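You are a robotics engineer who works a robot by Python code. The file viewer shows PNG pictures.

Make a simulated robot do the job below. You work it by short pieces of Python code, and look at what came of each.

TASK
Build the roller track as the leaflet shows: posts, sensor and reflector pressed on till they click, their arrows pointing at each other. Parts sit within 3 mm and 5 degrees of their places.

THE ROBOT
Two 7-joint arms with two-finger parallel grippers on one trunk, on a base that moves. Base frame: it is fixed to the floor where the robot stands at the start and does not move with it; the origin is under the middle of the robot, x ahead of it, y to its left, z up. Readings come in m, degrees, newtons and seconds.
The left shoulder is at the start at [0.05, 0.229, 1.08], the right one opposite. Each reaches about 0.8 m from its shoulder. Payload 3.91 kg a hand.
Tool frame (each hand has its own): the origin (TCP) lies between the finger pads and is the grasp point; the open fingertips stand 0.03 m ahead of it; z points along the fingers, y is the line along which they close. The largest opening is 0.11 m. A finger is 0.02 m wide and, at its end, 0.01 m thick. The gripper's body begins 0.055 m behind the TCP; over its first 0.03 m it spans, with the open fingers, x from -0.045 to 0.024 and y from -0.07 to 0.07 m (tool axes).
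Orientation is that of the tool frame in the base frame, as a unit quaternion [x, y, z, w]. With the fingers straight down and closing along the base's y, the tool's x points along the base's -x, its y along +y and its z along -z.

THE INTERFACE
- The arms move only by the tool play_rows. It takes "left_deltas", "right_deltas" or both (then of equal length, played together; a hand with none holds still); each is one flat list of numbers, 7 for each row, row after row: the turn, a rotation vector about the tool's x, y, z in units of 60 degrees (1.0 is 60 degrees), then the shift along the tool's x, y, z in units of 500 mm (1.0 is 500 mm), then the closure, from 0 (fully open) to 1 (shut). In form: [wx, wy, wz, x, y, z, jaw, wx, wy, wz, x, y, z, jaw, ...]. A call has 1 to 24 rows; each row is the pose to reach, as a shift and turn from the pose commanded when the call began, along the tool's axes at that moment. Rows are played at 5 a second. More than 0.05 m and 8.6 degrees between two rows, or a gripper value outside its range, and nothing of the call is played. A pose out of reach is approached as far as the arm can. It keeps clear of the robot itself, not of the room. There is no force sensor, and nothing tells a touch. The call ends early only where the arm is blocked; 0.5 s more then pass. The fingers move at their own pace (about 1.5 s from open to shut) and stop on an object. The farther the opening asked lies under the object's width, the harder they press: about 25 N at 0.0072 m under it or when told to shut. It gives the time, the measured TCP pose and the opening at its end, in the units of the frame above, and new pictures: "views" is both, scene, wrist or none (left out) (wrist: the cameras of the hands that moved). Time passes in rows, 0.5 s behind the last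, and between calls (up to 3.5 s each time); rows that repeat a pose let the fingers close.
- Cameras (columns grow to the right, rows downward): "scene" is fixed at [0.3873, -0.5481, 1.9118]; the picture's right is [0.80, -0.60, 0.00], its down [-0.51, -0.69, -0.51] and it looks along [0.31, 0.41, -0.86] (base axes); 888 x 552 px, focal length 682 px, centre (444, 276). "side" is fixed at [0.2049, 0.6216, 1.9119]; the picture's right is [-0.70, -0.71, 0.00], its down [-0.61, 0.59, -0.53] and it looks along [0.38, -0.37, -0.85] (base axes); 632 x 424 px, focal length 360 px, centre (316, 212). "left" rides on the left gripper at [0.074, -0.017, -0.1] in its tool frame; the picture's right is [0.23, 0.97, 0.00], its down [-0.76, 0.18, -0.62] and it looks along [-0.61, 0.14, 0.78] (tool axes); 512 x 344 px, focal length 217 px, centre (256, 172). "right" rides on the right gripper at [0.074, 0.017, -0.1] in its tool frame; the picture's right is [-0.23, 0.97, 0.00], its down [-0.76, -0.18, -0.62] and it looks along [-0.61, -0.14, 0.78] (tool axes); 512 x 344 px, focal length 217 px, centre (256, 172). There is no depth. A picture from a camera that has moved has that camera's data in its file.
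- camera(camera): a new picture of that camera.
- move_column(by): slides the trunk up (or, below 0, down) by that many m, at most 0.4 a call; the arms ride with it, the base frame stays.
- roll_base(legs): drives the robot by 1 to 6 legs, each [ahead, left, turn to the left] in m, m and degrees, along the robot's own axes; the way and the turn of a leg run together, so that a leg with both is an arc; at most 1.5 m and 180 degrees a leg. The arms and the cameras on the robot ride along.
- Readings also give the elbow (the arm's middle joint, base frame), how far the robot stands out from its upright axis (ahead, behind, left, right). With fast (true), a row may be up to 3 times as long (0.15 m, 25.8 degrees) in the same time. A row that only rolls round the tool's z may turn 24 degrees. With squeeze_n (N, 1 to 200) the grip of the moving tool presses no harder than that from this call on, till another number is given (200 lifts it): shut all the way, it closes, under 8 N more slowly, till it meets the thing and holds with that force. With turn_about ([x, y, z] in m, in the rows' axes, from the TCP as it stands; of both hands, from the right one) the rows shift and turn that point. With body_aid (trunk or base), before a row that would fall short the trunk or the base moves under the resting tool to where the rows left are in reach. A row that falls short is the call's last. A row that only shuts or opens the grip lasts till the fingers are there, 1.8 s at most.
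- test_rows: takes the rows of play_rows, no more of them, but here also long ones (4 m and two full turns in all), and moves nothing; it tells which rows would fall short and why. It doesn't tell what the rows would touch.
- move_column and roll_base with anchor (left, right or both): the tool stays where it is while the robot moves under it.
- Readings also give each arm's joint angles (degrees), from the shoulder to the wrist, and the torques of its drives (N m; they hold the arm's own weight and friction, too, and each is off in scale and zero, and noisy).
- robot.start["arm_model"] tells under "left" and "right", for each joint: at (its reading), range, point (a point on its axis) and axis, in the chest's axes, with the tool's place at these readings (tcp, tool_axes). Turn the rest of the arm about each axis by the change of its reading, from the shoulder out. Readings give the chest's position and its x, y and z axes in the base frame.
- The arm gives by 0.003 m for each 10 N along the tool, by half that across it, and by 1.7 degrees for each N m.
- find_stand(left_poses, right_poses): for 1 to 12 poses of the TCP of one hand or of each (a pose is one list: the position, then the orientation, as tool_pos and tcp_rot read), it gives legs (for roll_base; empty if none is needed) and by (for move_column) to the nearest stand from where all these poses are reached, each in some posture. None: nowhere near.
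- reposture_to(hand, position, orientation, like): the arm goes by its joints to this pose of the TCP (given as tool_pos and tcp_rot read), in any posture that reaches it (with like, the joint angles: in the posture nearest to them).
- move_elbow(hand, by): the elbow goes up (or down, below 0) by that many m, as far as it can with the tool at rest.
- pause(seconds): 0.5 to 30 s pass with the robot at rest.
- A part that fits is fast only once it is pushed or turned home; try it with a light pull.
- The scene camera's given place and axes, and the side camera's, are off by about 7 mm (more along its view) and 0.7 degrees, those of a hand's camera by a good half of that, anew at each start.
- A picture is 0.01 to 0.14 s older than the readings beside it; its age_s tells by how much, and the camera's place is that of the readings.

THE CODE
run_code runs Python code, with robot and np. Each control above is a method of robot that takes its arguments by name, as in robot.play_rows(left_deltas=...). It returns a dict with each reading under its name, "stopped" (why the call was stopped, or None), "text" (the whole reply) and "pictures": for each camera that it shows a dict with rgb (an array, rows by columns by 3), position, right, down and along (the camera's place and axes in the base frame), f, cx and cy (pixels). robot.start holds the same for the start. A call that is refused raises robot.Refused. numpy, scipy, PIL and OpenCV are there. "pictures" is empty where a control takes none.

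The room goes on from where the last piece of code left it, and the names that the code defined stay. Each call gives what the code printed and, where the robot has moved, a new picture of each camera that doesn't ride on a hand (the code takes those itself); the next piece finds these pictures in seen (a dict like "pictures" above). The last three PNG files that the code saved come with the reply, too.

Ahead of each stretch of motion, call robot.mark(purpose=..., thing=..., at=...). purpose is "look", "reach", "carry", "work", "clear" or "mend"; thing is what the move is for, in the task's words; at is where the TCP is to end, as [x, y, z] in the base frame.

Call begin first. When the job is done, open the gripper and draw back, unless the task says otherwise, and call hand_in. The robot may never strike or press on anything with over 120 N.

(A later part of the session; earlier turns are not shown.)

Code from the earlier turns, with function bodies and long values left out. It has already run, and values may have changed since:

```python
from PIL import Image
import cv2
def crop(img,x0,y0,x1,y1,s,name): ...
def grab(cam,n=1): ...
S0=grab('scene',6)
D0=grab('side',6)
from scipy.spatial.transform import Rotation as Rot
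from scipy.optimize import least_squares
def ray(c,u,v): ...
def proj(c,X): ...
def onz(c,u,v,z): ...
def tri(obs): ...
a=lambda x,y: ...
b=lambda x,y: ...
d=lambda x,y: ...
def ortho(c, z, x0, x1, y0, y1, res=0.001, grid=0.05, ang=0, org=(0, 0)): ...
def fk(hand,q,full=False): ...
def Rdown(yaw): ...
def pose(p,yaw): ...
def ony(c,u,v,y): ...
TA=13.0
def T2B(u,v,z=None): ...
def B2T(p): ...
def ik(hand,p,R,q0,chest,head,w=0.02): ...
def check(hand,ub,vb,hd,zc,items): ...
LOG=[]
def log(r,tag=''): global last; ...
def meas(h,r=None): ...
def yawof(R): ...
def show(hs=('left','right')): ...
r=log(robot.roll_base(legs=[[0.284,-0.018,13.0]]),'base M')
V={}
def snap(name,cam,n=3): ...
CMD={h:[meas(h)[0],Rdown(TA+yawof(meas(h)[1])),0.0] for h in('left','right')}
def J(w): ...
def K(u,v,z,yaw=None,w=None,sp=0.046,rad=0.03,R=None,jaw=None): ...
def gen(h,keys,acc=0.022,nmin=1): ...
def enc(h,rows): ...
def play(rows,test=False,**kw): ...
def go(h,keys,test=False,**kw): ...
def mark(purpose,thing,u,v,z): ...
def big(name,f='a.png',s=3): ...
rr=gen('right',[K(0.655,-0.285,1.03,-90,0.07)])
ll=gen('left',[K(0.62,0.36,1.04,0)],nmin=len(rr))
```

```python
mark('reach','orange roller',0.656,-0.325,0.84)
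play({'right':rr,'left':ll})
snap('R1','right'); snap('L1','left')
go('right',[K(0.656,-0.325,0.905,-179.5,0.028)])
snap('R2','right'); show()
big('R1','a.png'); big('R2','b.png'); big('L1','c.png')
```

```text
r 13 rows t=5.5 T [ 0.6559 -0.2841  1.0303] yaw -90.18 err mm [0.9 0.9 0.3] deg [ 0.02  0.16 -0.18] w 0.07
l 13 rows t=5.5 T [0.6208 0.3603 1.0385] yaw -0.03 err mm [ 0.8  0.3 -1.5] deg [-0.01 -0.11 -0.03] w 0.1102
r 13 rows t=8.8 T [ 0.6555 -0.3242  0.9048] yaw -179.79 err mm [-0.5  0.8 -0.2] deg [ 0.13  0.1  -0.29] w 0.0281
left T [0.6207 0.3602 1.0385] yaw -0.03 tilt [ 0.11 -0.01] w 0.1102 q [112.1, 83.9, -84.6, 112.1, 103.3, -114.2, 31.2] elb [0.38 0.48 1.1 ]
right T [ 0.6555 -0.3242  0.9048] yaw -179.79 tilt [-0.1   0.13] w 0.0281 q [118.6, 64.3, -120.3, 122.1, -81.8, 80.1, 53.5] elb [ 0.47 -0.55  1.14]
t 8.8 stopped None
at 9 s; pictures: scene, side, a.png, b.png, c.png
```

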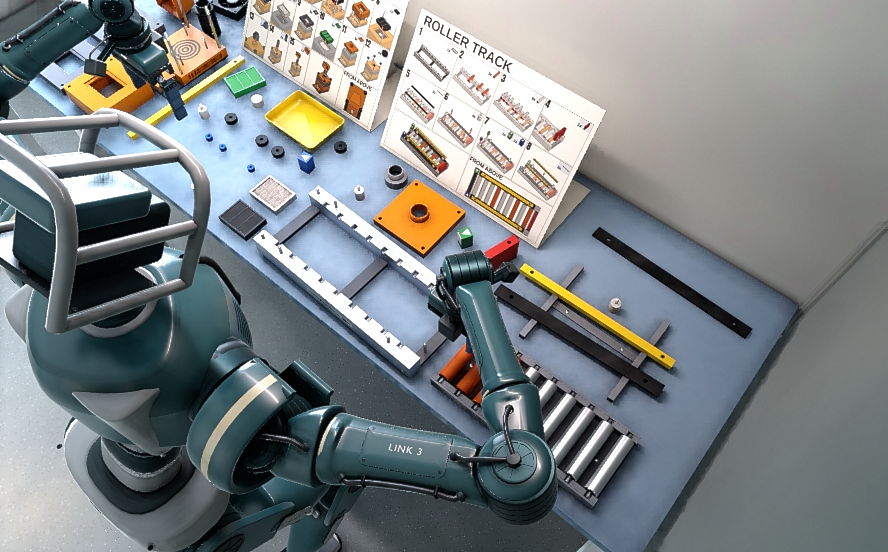

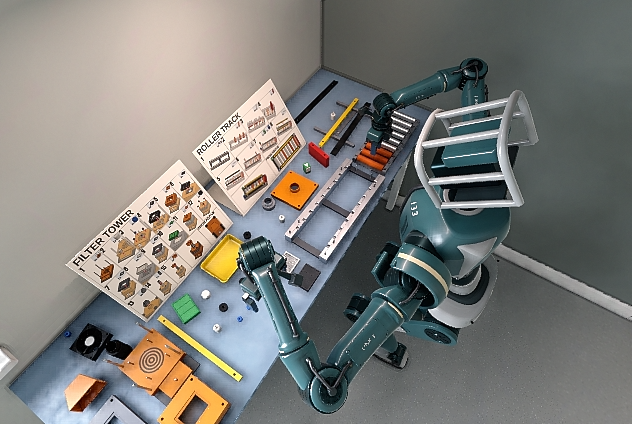

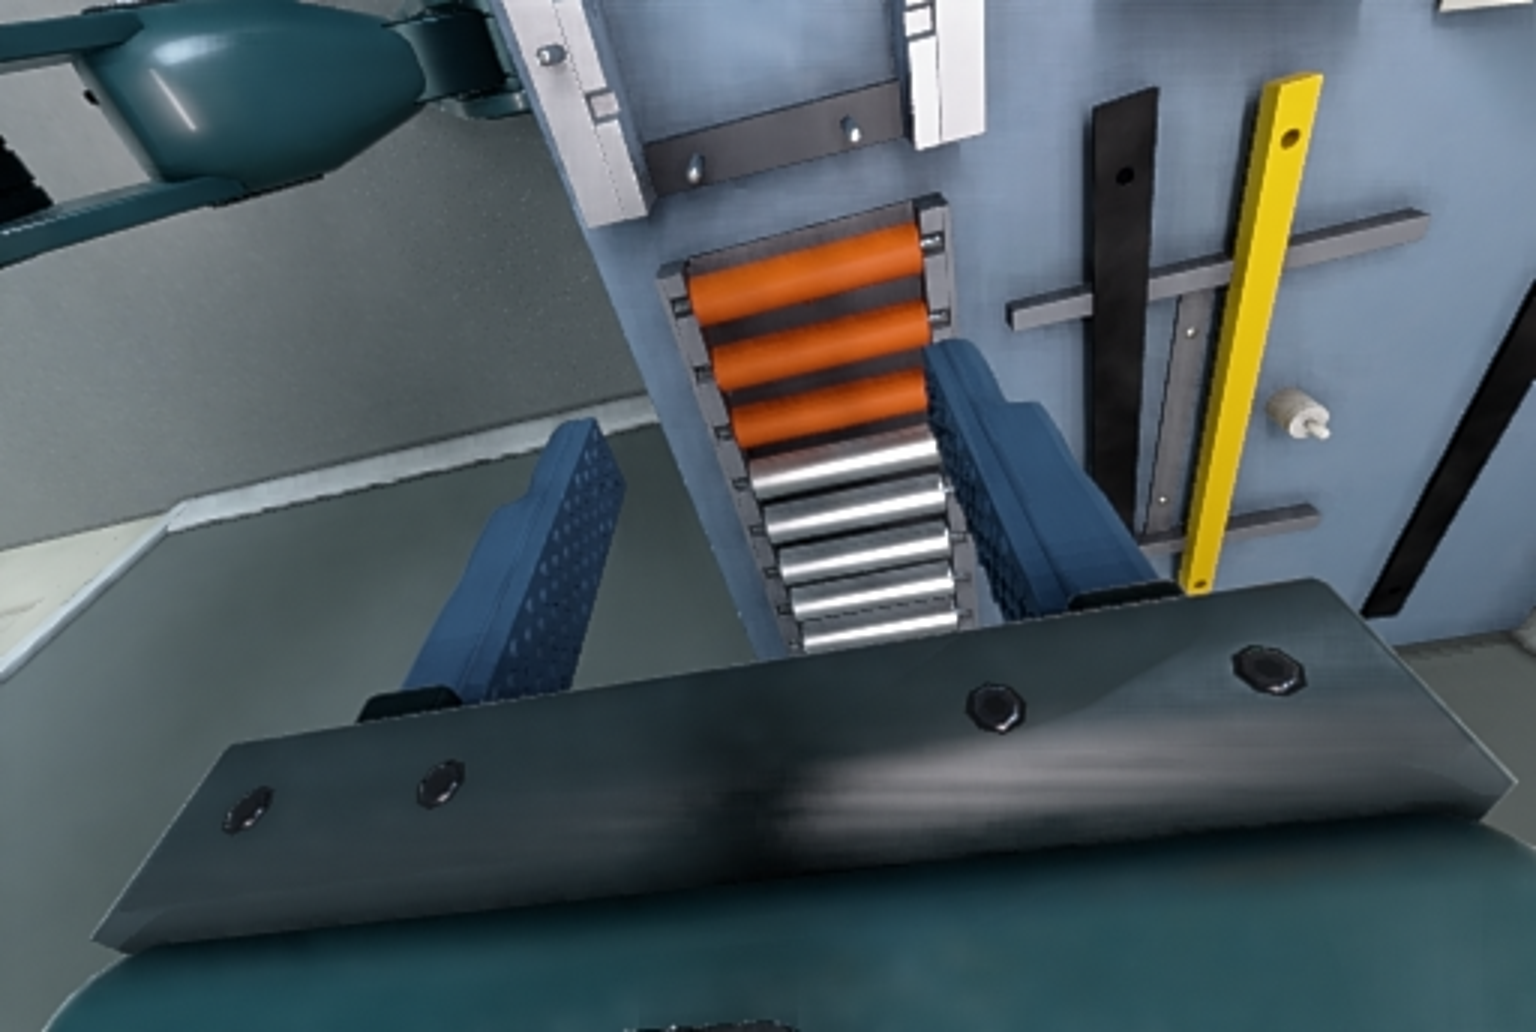

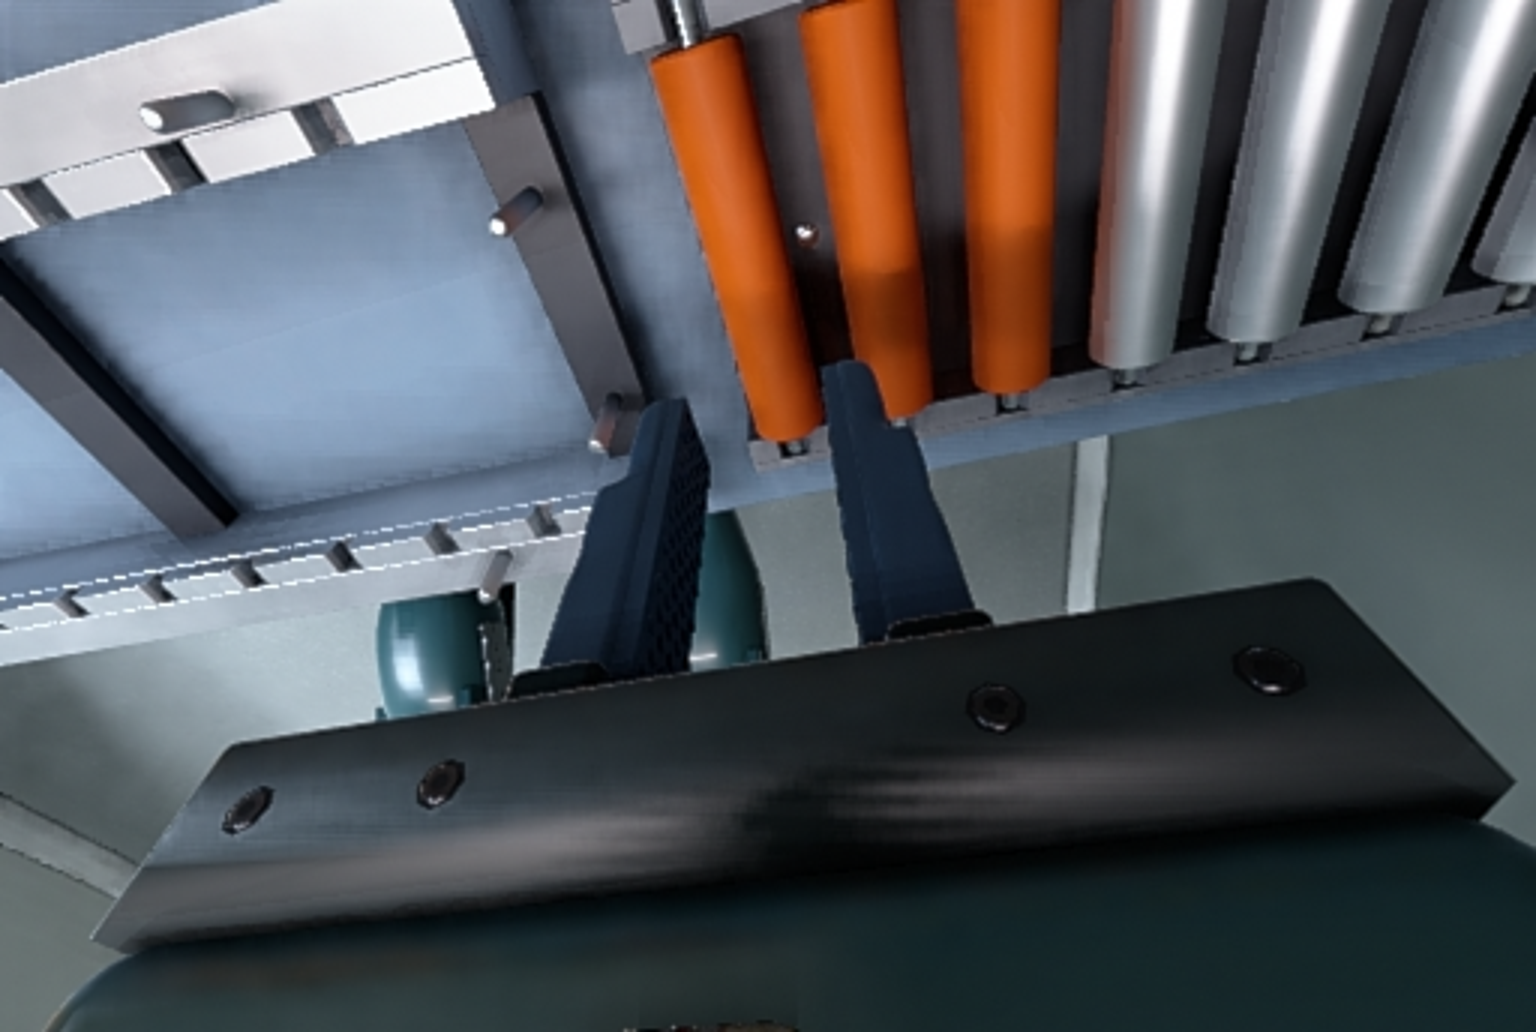

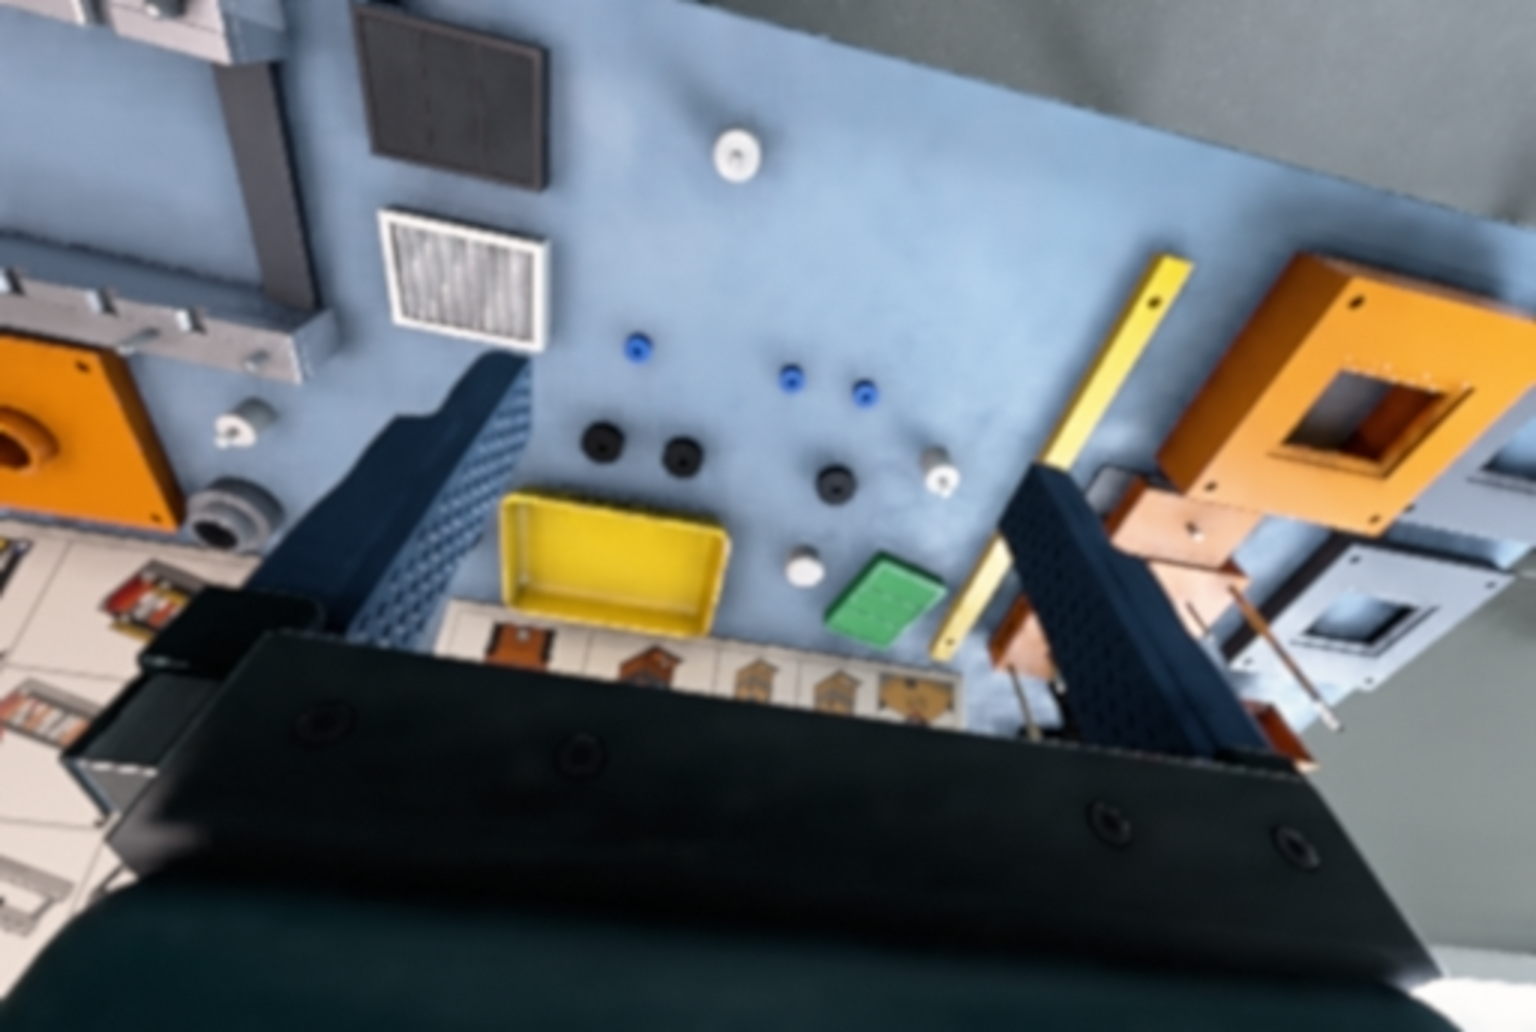

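```python
V['S0']={k:v for k,v in S0.items() if k!='stack'}; V['S0']['cam']='scene'
V['D0']={k:v for k,v in D0.items() if k!='stack'}; V['D0']['cam']='side'
def camR(c):
    M=np.array([c['right'],c['down'],c['along']]).T; U,_,W=np.linalg.svd(M); return U@W
for n in['R0','R1','R2','L0','L1']:
    c=V[n]; print(n,c['tR'].inv().apply(c['position']-c['tp']),(c['tR'].inv().as_matrix()@camR(c)).T.round(4).tolist())
t3=lambda x,y:(x/3,y/3)
PK={}
def pk(view,**kw):
    for k,v in kw.items(): PK[(view,k)]=np.array(v,float)
pk('R0',spN=t3(715,130),spF=t3(745,254),pNR=t3(794,20),pFR=t3(839,305),cNOR=t3(668,18),cNIR=t3(683,82),cFIR=t3(736,295),cFOR=t3(746,335),cFIL=t3(1442,141),cFOL=t3(1421,190),scr=t3(620,214),yA=t3(745,485),bA=t3(723,414),bB=t3(412,499),fA=t3(726,616),stA=t3(633,477),r1=t3(833,425),r2=t3(826,501),o4=t3(983,326),o1=t3(1152,286),o3=t3(990,455))
pk('R1',spN=t3(695,177),spF=t3(853,135),pNR=t3(543,55),cNOR=t3(589,229),cNIR=t3(649,215),cFIR=t3(917,150),cFOR=t3(984,133),yA=t3(1290,138),bA=t3(1125,175),stA=t3(1190,331),stB=t3(1162,498),yB=t3(1200,584))
pk('R2',spF=t3(499,228),spN=t3(595,447),pFR=t3(151,118),pNR=t3(486,597),cFIR=t3(496,107),scr=t3(805,233))
pk('S0',o1=a(839,472),o2=a(986,337),o3=a(1155,449),o4=a(1011,592),yA=b(487,288),yB=b(1010,625),r1=b(280,237),r2=b(396,169),bA=b(405,387),bB=b(941,722),fA=b(795,157),fB=b(1296,494),stA=b(628,446),stB=b(847,597),scr=b(245,661),spF=b(159,471),spN=b(58,575),cFOL=a(594,341),cFIL=a(555,374),cNIL=a(374,518),cNOL=a(333,548),cNOR=a(958,1078),cNIR=a(998,1034),cFIR=a(1172,852),cFOR=a(1211,813),w1=a(682,184),w2=a(432,203),w3=a(367,158),w4=a(244,71),y2A=(133.5,133.5),y2B=(237,62))
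pk('D0',o1=d(871,546),o2=d(783,499),o3=d(842,430),o4=d(931,472),yA=d(955,321),yB=d(1069,178),r1=d(963,369),r2=d(917,335),w1=d(691,647),w2=d(709,769),w3=d(677,811),w4=d(607,901),y2A=d(646,1135),y2B=d(399,947))
pk('L0',o4=t3(411,387),o1=t3(566,410),o2=t3(567,528),r1=t3(219,414),r2=t3(216,490),yA=t3(152,442),w1=t3(790,539),w2=t3(930,470),w3=t3(988,482),y2A=t3(1376,370),cNOL=t3(818,173),cNIL=t3(807,227),cFIL=t3(759,394),cFOL=t3(752,430))
pk('L1',o1=t3(83,366),o2=t3(156,517),w2=t3(602,445),w3=t3(682,460),w4=t3(836,487),y2A=t3(1154,302),y2B=t3(949,641),cFOL=t3(301,383),cNIL=t3(233,65))
def sheet(items,f='a.png',half=9,s=9,cols=9):
    tiles=[]
    for view,label,uv,uv2 in items:
        Mx=np.float32([[s,0,(half-uv[0]+0.5)*s-0.5],[0,s,(half-uv[1]+0.5)*s-0.5]])
        t=cv2.warpAffine(V[view]['rgb'],Mx,(2*half*s,2*half*s),flags=cv2.INTER_CUBIC).astype(np.float32)
        lo,hi=np.percentile(t,0.3),np.percentile(t,99.7); t=np.clip((t-lo)/max(hi-lo,20)*255,0,255).astype(np.uint8).copy()
        c0=half*s
        cv2.drawMarker(t,(c0,c0),(255,0,0),cv2.MARKER_CROSS,7,1)
        if uv2 is not None: cv2.drawMarker(t,tuple(np.round((uv2-uv)*s+c0).astype(int).tolist()),(0,255,0),cv2.MARKER_TILTED_CROSS,7,1)
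        cv2.putText(t,view+' '+label,(2,12),0,0.45,(255,0,255),1); t[-1]=0;t[:,-1]=0
        tiles.append(t)
    while len(tiles)%cols: tiles.append(np.zeros_like(tiles[0]))
    Image.fromarray(np.vstack([np.hstack(tiles[i:i+cols]) for i in range(0,len(tiles),cols)])).save(f)
it=[(v,k,uv,None) for (v,k),uv in PK.items()]
sheet(it[:54],'a.png'); sheet(it[54:],'b.png')
```

```text
R0 [ 0.0742  0.0175 -0.0987] [[-0.2283, 0.9736, -0.0012], [-0.761, -0.1792, -0.6235], [-0.6072, -0.1415, 0.7818]]
R1 [ 0.0733  0.0165 -0.0993] [[-0.226, 0.9741, 0.001], [-0.7623, -0.1762, -0.6228], [-0.6065, -0.1416, 0.7824]]
R2 [ 0.075   0.0173 -0.1   ] [[-0.2256, 0.9742, -0.0003], [-0.7619, -0.1766, -0.6232], [-0.6071, -0.1404, 0.7821]]
L0 [ 0.0732 -0.0178 -0.1004] [[0.2256, 0.9742, -0.0003], [-0.7627, 0.1764, -0.6222], [-0.6061, 0.1406, 0.7829]]
L1 [ 0.0729 -0.0181 -0.1015] [[0.2267, 0.974, 0.0002], [-0.7631, 0.1778, -0.6213], [-0.6051, 0.1407, 0.7836]]
at 9 s; pictures: a.png, b.png
```

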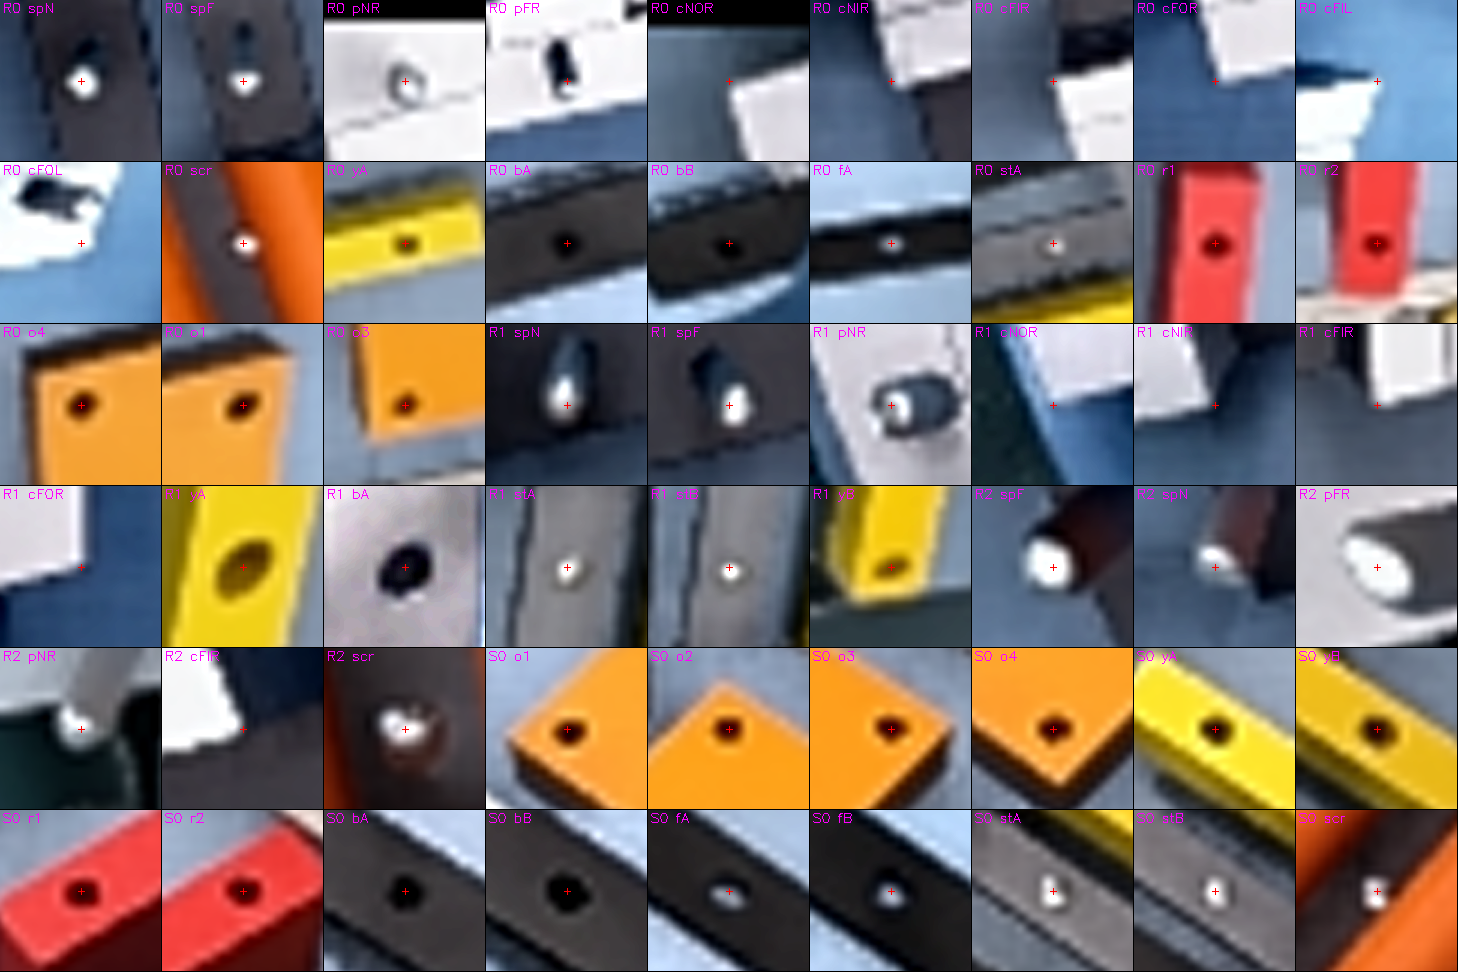

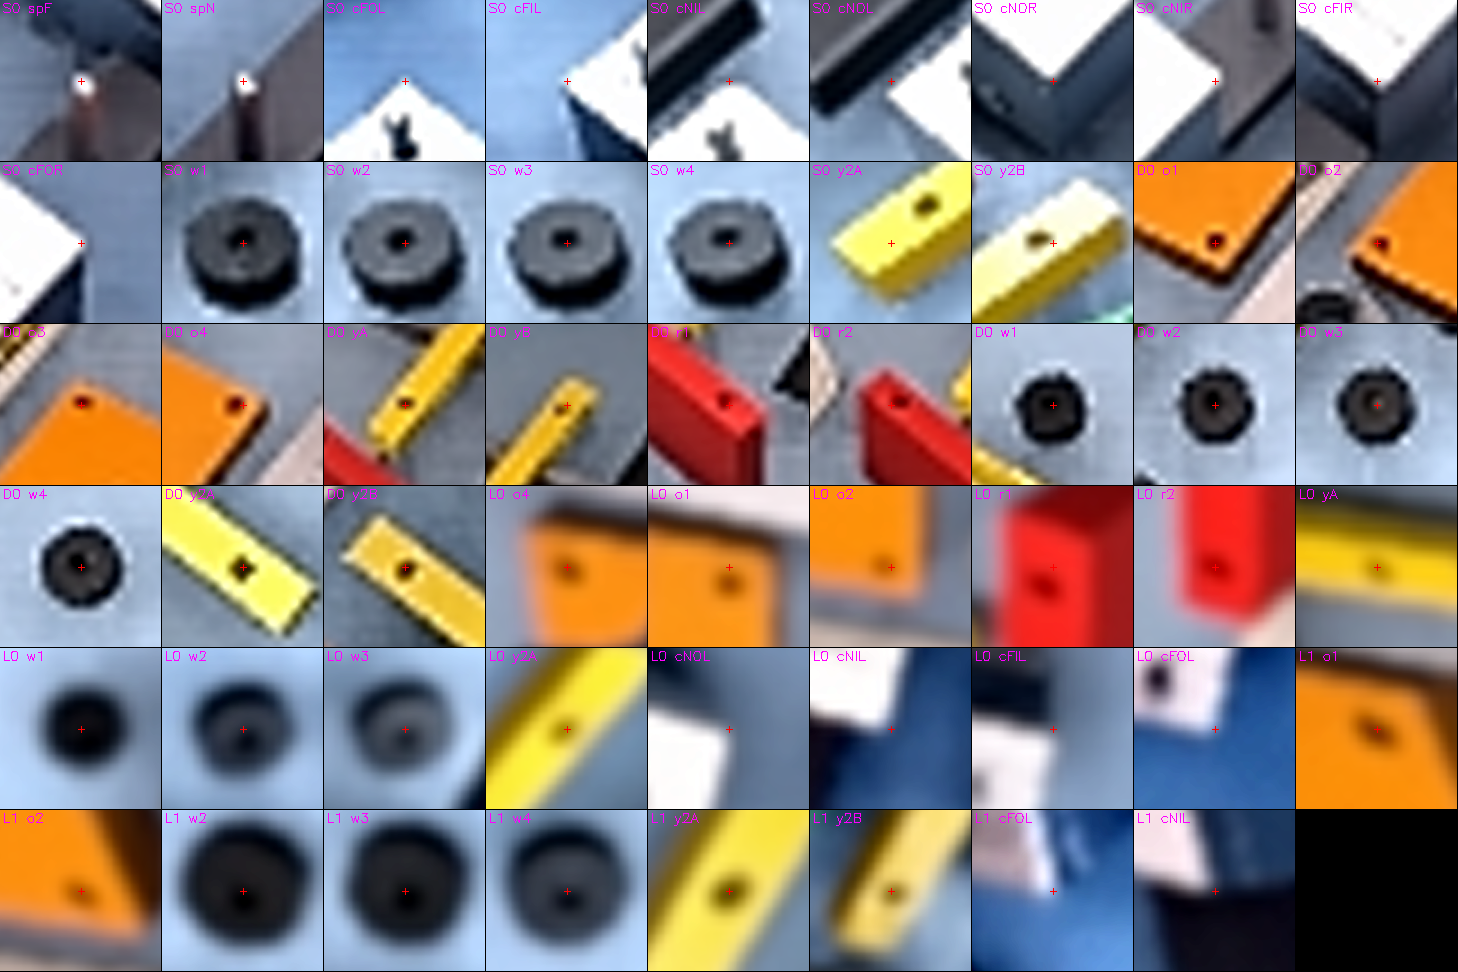

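```python
def blob(view,uv,rad=3.0,sign=-1):
    g=V[view]['rgb'].astype(float).mean(2)*sign; uv=np.array(uv,float)
    for _ in range(4):
        x0,y0=int(uv[0])-8,int(uv[1])-8
        yy,xx=np.mgrid[y0:y0+17,x0:x0+17]; yy=np.clip(yy,0,g.shape[0]-1);xx=np.clip(xx,0,g.shape[1]-1)
        pch=g[yy,xx]; dd=np.hypot(xx+.5-uv[0],yy+.5-uv[1]); m=dd<=rad
        bg=np.median(pch[(dd>rad-0.7)&(dd<rad+0.7)]); pk_=pch[m].max()
        wv=np.clip(pch-bg-0.25*(pk_-bg),0,None)*m
        uv=np.array([(wv*(xx+.5)).sum(),(wv*(yy+.5)).sum()])/wv.sum()
    return uv
PK[('S0','y2A')]+=[3.8,-4.2]; PK[('S0','y2B')]+=[-1.7,-0.4]; PK[('L0','r1')]+=[-1,2]; PK[('L0','o1')]+=[0,1.7]
for (v,k) in list(PK):
    if k in('o1','o2','o3','o4','yA','yB','r1','r2','y2A','y2B','bA','bB'):
        rad={'R1':4.5,'L1':3.2,'L0':2.8,'D0':1.9}.get(v,2.6)
        if (v,k) in[('R1','yB'),('L1','y2B'),('R0','yA')]: rad=2.3
        n_=blob(v,PK[(v,k)],rad)
        if np.linalg.norm(n_-PK[(v,k)])<1.3: PK[(v,k)]=n_
        else: print('skip',v,k,n_-PK[(v,k)])
adj={('R0','cNOR'):(-.2,.4),('R0','cNIR'):(.4,.7),('R0','cFOR'):(.5,.3),('R0','cFOL'):(.6,1),('R0','pFR'):(0,.7),('R1','spN'):(-.3,-.1),('R1','spF'):(.7,.2),('R1','cNIR'):(-.4,0),('R1','cFIR'):(-.4,0),('R1','cFOR'):(.3,0),('R2','spF'):(-.5,-.7),('R2','pNR'):(-.4,-.2),('R2','spN'):(0,-.3),('S0','spF'):(.2,.3),('S0','spN'):(.2,.2),('S0','cFOL'):(0,.4),('S0','cNOL'):(-.5,1.4),('S0','cNIR'):(.8,0),('S0','cFIR'):(.3,.8),('S0','cFOR'):(.5,0),('S0','w1'):(0,-.4),('S0','w2'):(-.2,-.3),('S0','w3'):(-.1,-.4),('S0','w4'):(-.3,-.6),('L0','cNOL'):(0,.6),('L0','cNIL'):(-.5,0),('L0','cFIL'):(.3,.7),('L0','cFOL'):(0,.6),('L0','w2'):(0,1.2),('L0','w3'):(0,.8),('L1','w2'):(0,1.1),('L1','w3'):(.2,1.1),('L1','w4'):(0,1),('L1','cNIL'):(-.4,0)}
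for k,v in adj.items(): PK[k]+=v
HE={'right':(np.array([0.074,0.017,-0.1]),camR(dict(right=[-0.2262,0.9741,0],down=[-0.762,-0.1769,-0.623],along=[-0.6068,-0.1409,0.7823]))),
    'left':(np.array([0.074,-0.017,-0.1]),camR(dict(right=[0.2262,0.9741,0],down=[-0.762,0.1769,-0.623],along=[-0.6068,0.1409,0.7823])))}
def toolpose(c):
    t,Rc=HE[c['cam']]; R2=Rot.from_matrix(camR(c)@Rc.T)
    R=Rot.from_rotvec(0.5*(c['tR']*R2.inv()).as_rotvec())*R2
    return 0.5*(c['tp']+c['position']-R.apply(t)),R
OFF={c:np.zeros(6) for c in('scene','side','left','right')}; DV={}
def camof(name,off=None,dv=None):
    c=V[name]; off=OFF[c['cam']] if off is None else off
    if c['cam'] in HE:
        if 'fp' not in c: c['fp'],c['fR']=toolpose(c)
        dv=DV.get(name,np.zeros(6)) if dv is None else dv
        p=c['fp']+dv[:3]; R=(Rot.from_rotvec(dv[3:])*c['fR']).as_matrix()
        t,Rc=HE[c['cam']]; pos=p+R@(t+off[:3]); M=R@Rot.from_rotvec(off[3:]).as_matrix()@Rc
        ex=dict(tp=p,tR=R)
    else:
        pos=c['position']+off[:3]; M=Rot.from_rotvec(off[3:]).as_matrix()@camR(c); ex={}
    return dict(position=pos,right=M[:,0],down=M[:,1],along=M[:,2],f=c['f'],cx=c['cx'],cy=c['cy'],rgb=c['rgb'],**ex)
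FP=[('R0',1,-1,t3(511,436)),('R0',-1,-1,t3(549,490)),('R0',1,1,t3(1025,325)),('R0',-1,1,t3(1023,410)),('R1',1,-1,t3(595,419)),('R1',-1,-1,t3(626,483)),('R1',1,1,t3(922,350)),('R2',1,-1,t3(685,398)),('R2',-1,-1,t3(711,465)),('R2',1,1,t3(822,368)),
    ('L0',1,-1,t3(529,358)),('L0',-1,-1,t3(531,440)),('L0',1,1,t3(1032,465)),('L0',-1,1,t3(1000,525))]
PT={}
def BA(usef=False,verbose=True):
    names=sorted({k for v,k in PK if sum(1 for v2,k2 in PK if k2==k)>=2})
    views=sorted({v for v,k in PK}); hv=[v for v in views if V[v]['cam'] in HE]; cams=list(OFF)
    for k in names:
        if k not in PT: PT[k]=tri([(camof(v),*uv) for (v,k2),uv in PK.items() if k2==k])[0]
    x0=np.r_[np.concatenate([OFF[c] for c in cams]),np.concatenate([DV.get(v,np.zeros(6)) for v in hv]),np.concatenate([PT[k] for k in names])]
    ob={v:([names.index(k) for (v2,k) in PK if v2==v and k in names],np.array([uv for (v2,k),uv in PK.items() if v2==v and k in names])) for v in views}
    def un(x): return dict(zip(cams,x[:24].reshape(4,6))),dict(zip(hv,x[24:24+6*len(hv)].reshape(-1,6))),x[24+6*len(hv):].reshape(-1,3)
    def f(x):
        of,dv,X=un(x); r=[]; C={}
        for v in views:
            C[v]=camof(v,of[V[v]['cam']],dv.get(v))
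            if len(ob[v][0]): r.append(((proj(C[v],X[ob[v][0]])-ob[v][1])/0.3).ravel())
        if usef:
            for v,sx,sy,uv in FP: r.append((proj(C[v],C[v]['tp']+C[v]['tR']@[sx*0.01,sy*V[v]['w']/2,0.03])-uv)/0.7)
        for c in cams: r.append(of[c]/(np.r_[[.004]*3,[np.radians(.4)]*3] if c in HE else np.r_[[.008]*3,[np.radians(.7)]*3]))
        for v in hv: r.append(dv[v]/np.r_[[.0004]*3,[np.radians(.08)]*3])
        return np.concatenate(r)
    s=least_squares(f,x0,x_scale=1e-3,loss='soft_l1',f_scale=2)
    of,dv,X=un(s.x); OFF.update(of); DV.update(dv); PT.update(zip(names,X))
    cov=np.sqrt(np.diag(np.linalg.inv(s.jac.T@s.jac)))
    for i,c in enumerate(cams): print(c,(of[c][:3]*1000).round(1),np.degrees(of[c][3:]).round(2),'sd',(cov[6*i:6*i+3]*1000).round(1),np.degrees(cov[6*i+3:6*i+6]).round(2))
    for v in views:
        if not len(ob[v][0]): continue
        e=proj(camof(v),X[ob[v][0]])-ob[v][1]; print(v,'rms %.2f'%np.sqrt((e**2).mean()),[(names[i],ee.round(1).tolist()) for i,ee in zip(ob[v][0],e) if np.abs(ee).max()>0.6],(DV[v][:3]*1000).round(1) if v in hv else '')
    if verbose:
        for k in names: print(k,B2T(PT[k]))
BA()
for v,sx,sy,uv in FP:
    c=camof(v); print(v,sx,sy,(proj(c,c['tp']+c['tR']@[sx*0.01,sy*V[v]['w']/2,0.03])-uv).round(1))
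```

```text
skip L0 yA [ 0.1215 -2.3642]
scene [7.4 5.9 3.5] [-0.21 -0.05  0.07] sd [3.7 2.9 4.4] [0.15 0.19 0.16]
side [2.7 2.9 0.4] [ 0.13 -0.15  0.48] sd [5.8 4.5 5.1] [0.2  0.31 0.16]
left [ 3.4 -3.2  1.2] [0.3  0.06 0.01] sd [2.1 1.7 2.8] [0.14 0.21 0.16]
right [-2.6 -0.1 -0.2] [-0.22 -0.25 -0.08] sd [1.  0.8 2.8] [0.13 0.16 0.17]
D0 rms 0.14 [] 
L0 rms 0.25 [('w1', [0.1, 0.7]), ('cFOL', [-0.7, -0.5])] [-0.1 -0.2  0. ]
L1 rms 0.15 [] [ 0.1  0.1 -0. ]
R0 rms 0.16 [] [ 0.1 -0.  -0. ]
R1 rms 0.11 [] [-0.   0.1 -0.1]
R2 rms 0.09 [] [-0.  -0.   0.1]
S0 rms 0.14 [] 
bA [ 0.8176 -0.3131  0.8016]
bB [ 0.8377 -0.5925  0.8005]
cFIL [0.7291 0.1344 0.8241]
cFIR [ 0.7211 -0.2756  0.8277]
cFOL [0.7559 0.133  0.8258]
cFOR [ 0.749  -0.2757  0.8281]
cNIL [0.6119 0.1359 0.8266]
cNIR [ 0.6056 -0.2743  0.8267]
cNOL [0.5838 0.1356 0.8269]
cNOR [ 0.5779 -0.2739  0.8264]
fA [ 1.0558 -0.3762  0.7855]
o1 [ 0.7901 -0.0027  0.8   ]
o2 [ 0.9023 -0.0003  0.7997]
o3 [ 0.9042 -0.1127  0.8007]
o4 [ 0.7926 -0.115   0.8001]
pFR [ 0.7358 -0.2135  0.8491]
pNR [ 0.5919 -0.2116  0.8486]
r1 [ 0.8239 -0.2309  0.8403]
r2 [ 0.8895 -0.2481  0.8403]
scr [ 0.6667 -0.3403  0.7883]
spF [ 0.6975 -0.2643  0.8297]
spN [ 0.63   -0.2635  0.8303]
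stA [ 0.8674 -0.4072  0.7865]
stB [ 0.8695 -0.5272  0.7854]
w1 [0.8746 0.194  0.7977]
w2 [0.7787 0.2869 0.7978]
w3 [0.7775 0.3368 0.7986]
w4 [0.7755 0.4366 0.799 ]
y2A [0.621  0.5668 0.7955]
y2B [0.901  0.5686 0.7948]
yA [ 0.8826 -0.3117  0.8081]
yB [ 0.8926 -0.5917  0.8082]
R0 1 -1 [ 2.7 -5.4]
R0 -1 -1 [ 2.4 -0.5]
R0 1 1 [-4.  -3.8]
R0 -1 1 [-3.5 -4. ]
R1 1 -1 [ 2.2 -5.6]
R1 -1 -1 [ 2.3 -3.2]
R1 1 1 [-2.4 -5.1]
R2 1 -1 [ 2. -5.]
R2 -1 -1 [ 1.6 -2.7]
R2 1 1 [-1.8 -4.1]
L0 1 -1 [ 2.8 -2.6]
L0 -1 -1 [ 1.8 -3.2]
L0 1 1 [-4.2 -4.5]
L0 -1 1 [-5.7 -2.8]
at 9 s; pictures: none, as the robot has not moved
```

```python
def draw(name,segs,box=None,s=5,f='a.png',tool=False,gamma=1.0,pts=[]):
    c=camof(name); H_,W_=c['rgb'].shape[:2]; x0,y0,x1,y1=box or (0,0,W_,H_)
    im=cv2.resize(c['rgb'][y0:y1,x0:x1],None,fx=s,fy=s,interpolation=cv2.INTER_CUBIC)
    im=(255*(im/255.)**gamma).astype(np.uint8); ov=im.copy()
    for sg in segs:
        sg=np.array(sg,float)
        if tool: sg=c['tp']+sg@c['tR'].T
        if ((sg-c['position'])@c['along']).min()<0.01: continue
        uv=(proj(c,sg)-[x0,y0])*s-0.5
        cv2.polylines(ov,[np.round(uv*16).astype(np.int32)],False,(0,255,0),1,cv2.LINE_AA,4)
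    im=cv2.addWeighted(ov,0.7,im,0.3,0)
    if f: Image.fromarray(im).save(f)
    return im
def fing(w,zt=0.03):
    o=[]
    for sy in(-1,1):
        y=sy*w/2;y2=sy*(w/2+.01)
        o+=[[[.01,y,-.03],[.01,y,zt],[-.01,y,zt],[-.01,y,-.03]],[[.01,y,zt],[.01,y2,zt],[.01,y2,zt-.02]]]
    return o
draw('R2',fing(0.0281),(170,100,340,240),8,'a.png',True,0.6)
draw('R1',fing(0.07),(130,100,400,240),5,'b.png',True,0.6);
```

```text
at 9 s; pictures: a.png, b.png
```

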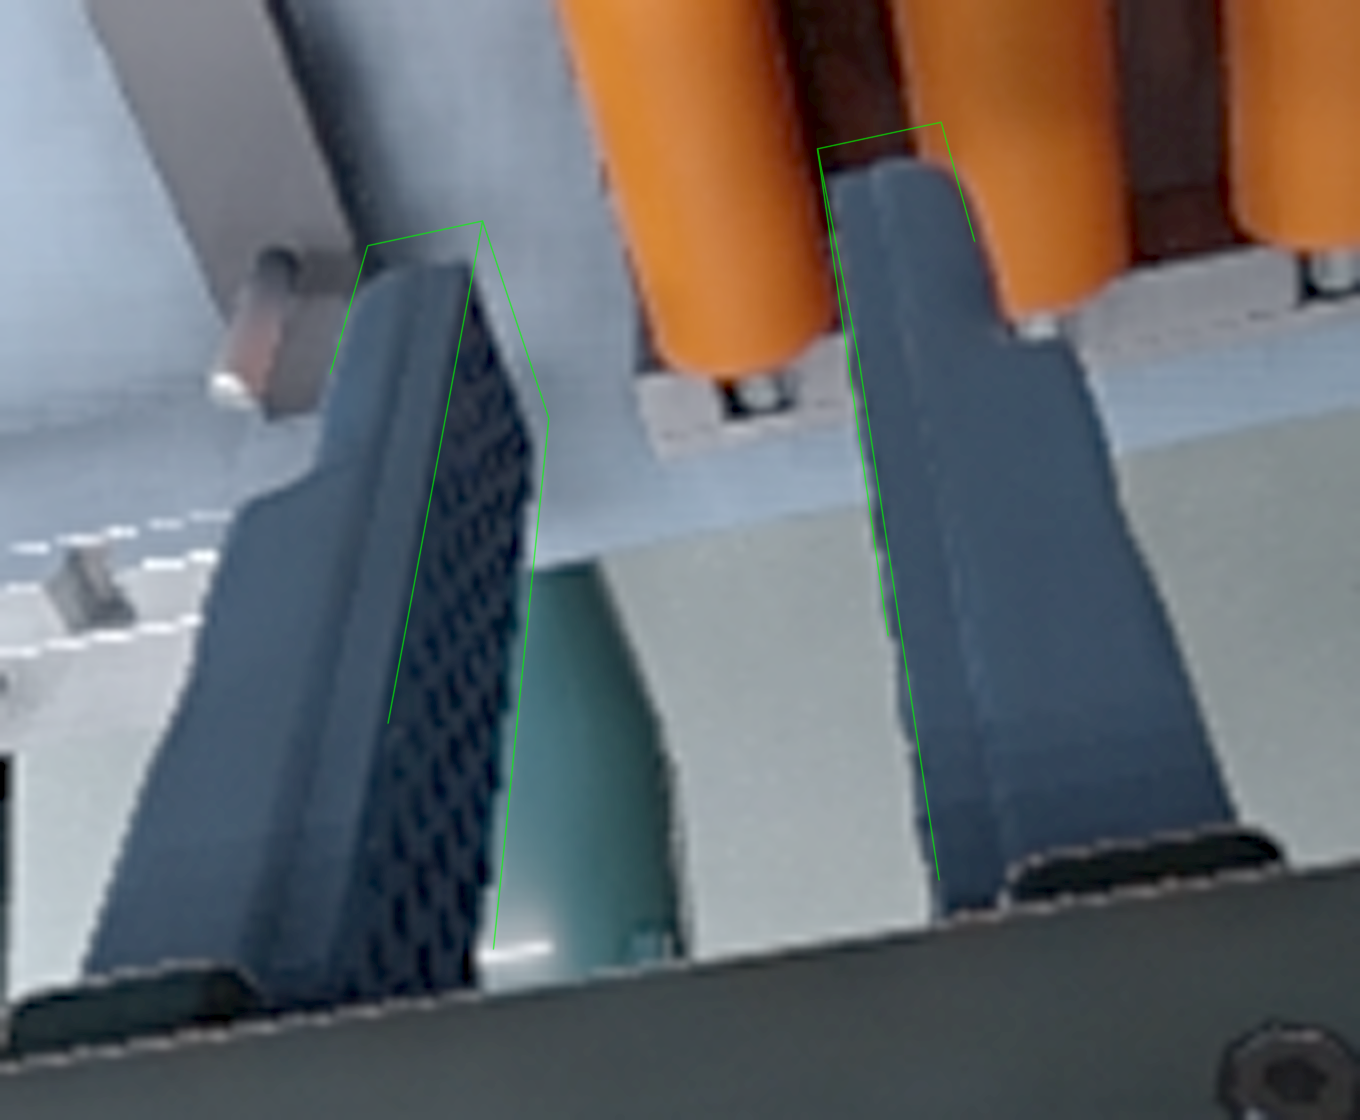

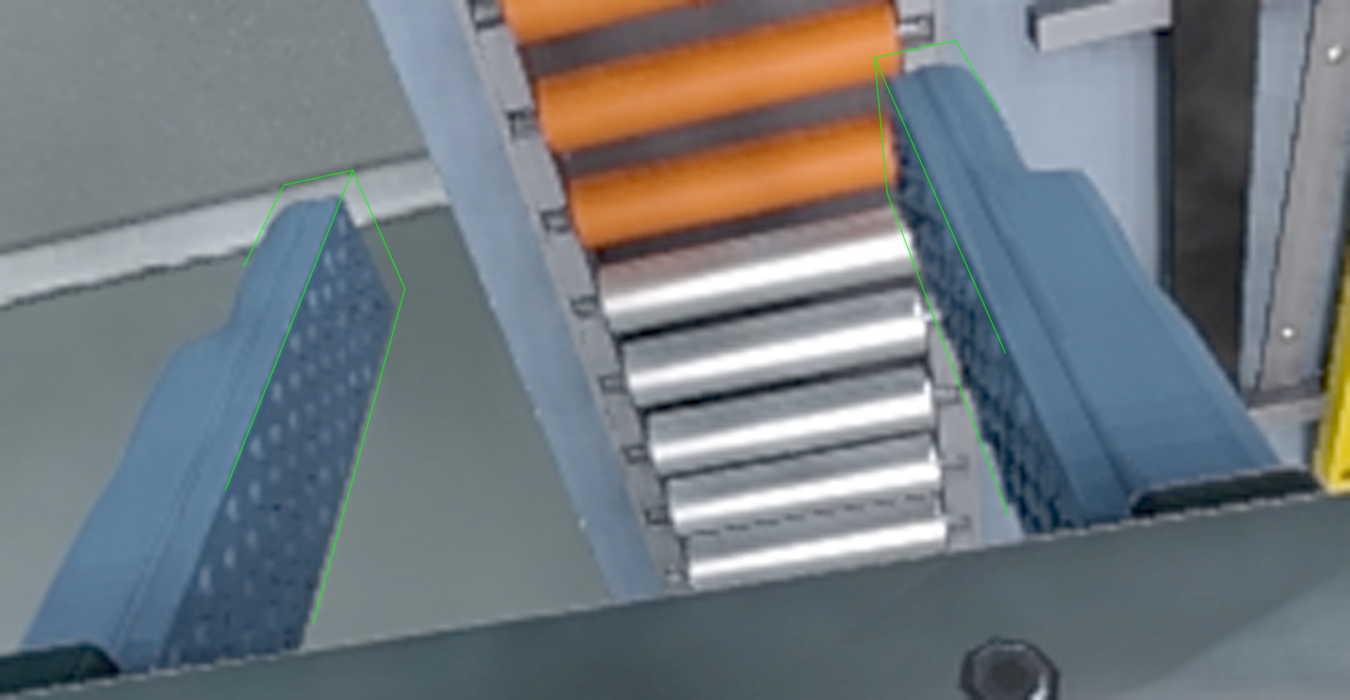

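```python
def fitf(cam,sx):
    L=[(v,sy,uv) for v,sx_,sy,uv in FP if sx_==sx and V[v]['cam']==cam]
    def f(x):
        r=[]
        for v,sy,uv in L:
            c=camof(v); r+=list(proj(c,c['tp']+c['tR']@[x[0],x[1]+sy*(V[v]['w']/2+x[2]),x[3]])-uv)
        return r+[x[2]/0.002]
    s=least_squares(f,[sx*.01,0,0,.03],x_scale=1e-3); print(cam,sx,(s.x*1000).round(2),s.fun.round(1))
FP=[('R0',1,-1,t3(511,436)),('R0',-1,-1,t3(549,490)),('R0',1,1,t3(1025,325)),('R0',-1,1,t3(1023,410)),('R1',1,-1,(130+338/5,100+196/5)),('R1',-1,-1,(130+392/5,100+306/5)),('R1',1,1,(130+884/5,100+80/5)),('R2',1,-1,(170+468/8,100+260/8)),('R2',-1,-1,(170+534/8,100+445/8)),('R2',1,1,(170+828/8,100+175/8)),
    ('L0',1,-1,t3(529,358)),('L0',-1,-1,t3(531,440)),('L0',1,1,t3(1032,465)),('L0',-1,1,t3(1000,525))]
for cam in('right','left'):
    for sx in(1,-1): fitf(cam,sx)
draw('R0',fing(0.1102),(120,90,420,240),5,'a.png',True,0.6);
draw('L1',fing(0.1102),(110,90,410,240),5,'b.png',True,0.6);
```

```text
right 1 [ 9.67 -0.17  0.6  24.38] [-0.6 -0.4 -0.4  0.1  0.4 -0.3  0.6 -0.3  0.1 -0.1  0.   1.   0.3]
right -1 [-10.41  -0.08   1.23  27.15] [ 0.   2.6 -0.4 -1.7  0.4 -0.4  0.  -0.3  0.6]
left 1 [11.34  0.21 -0.   23.01] [-0.1  0.4  0.1 -0.4 -0. ]
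left -1 [-7.12  0.96 -0.   22.57] [ 0.1 -0.8 -0.2  0.8 -0. ]
at 9 s; pictures: a.png, b.png
```

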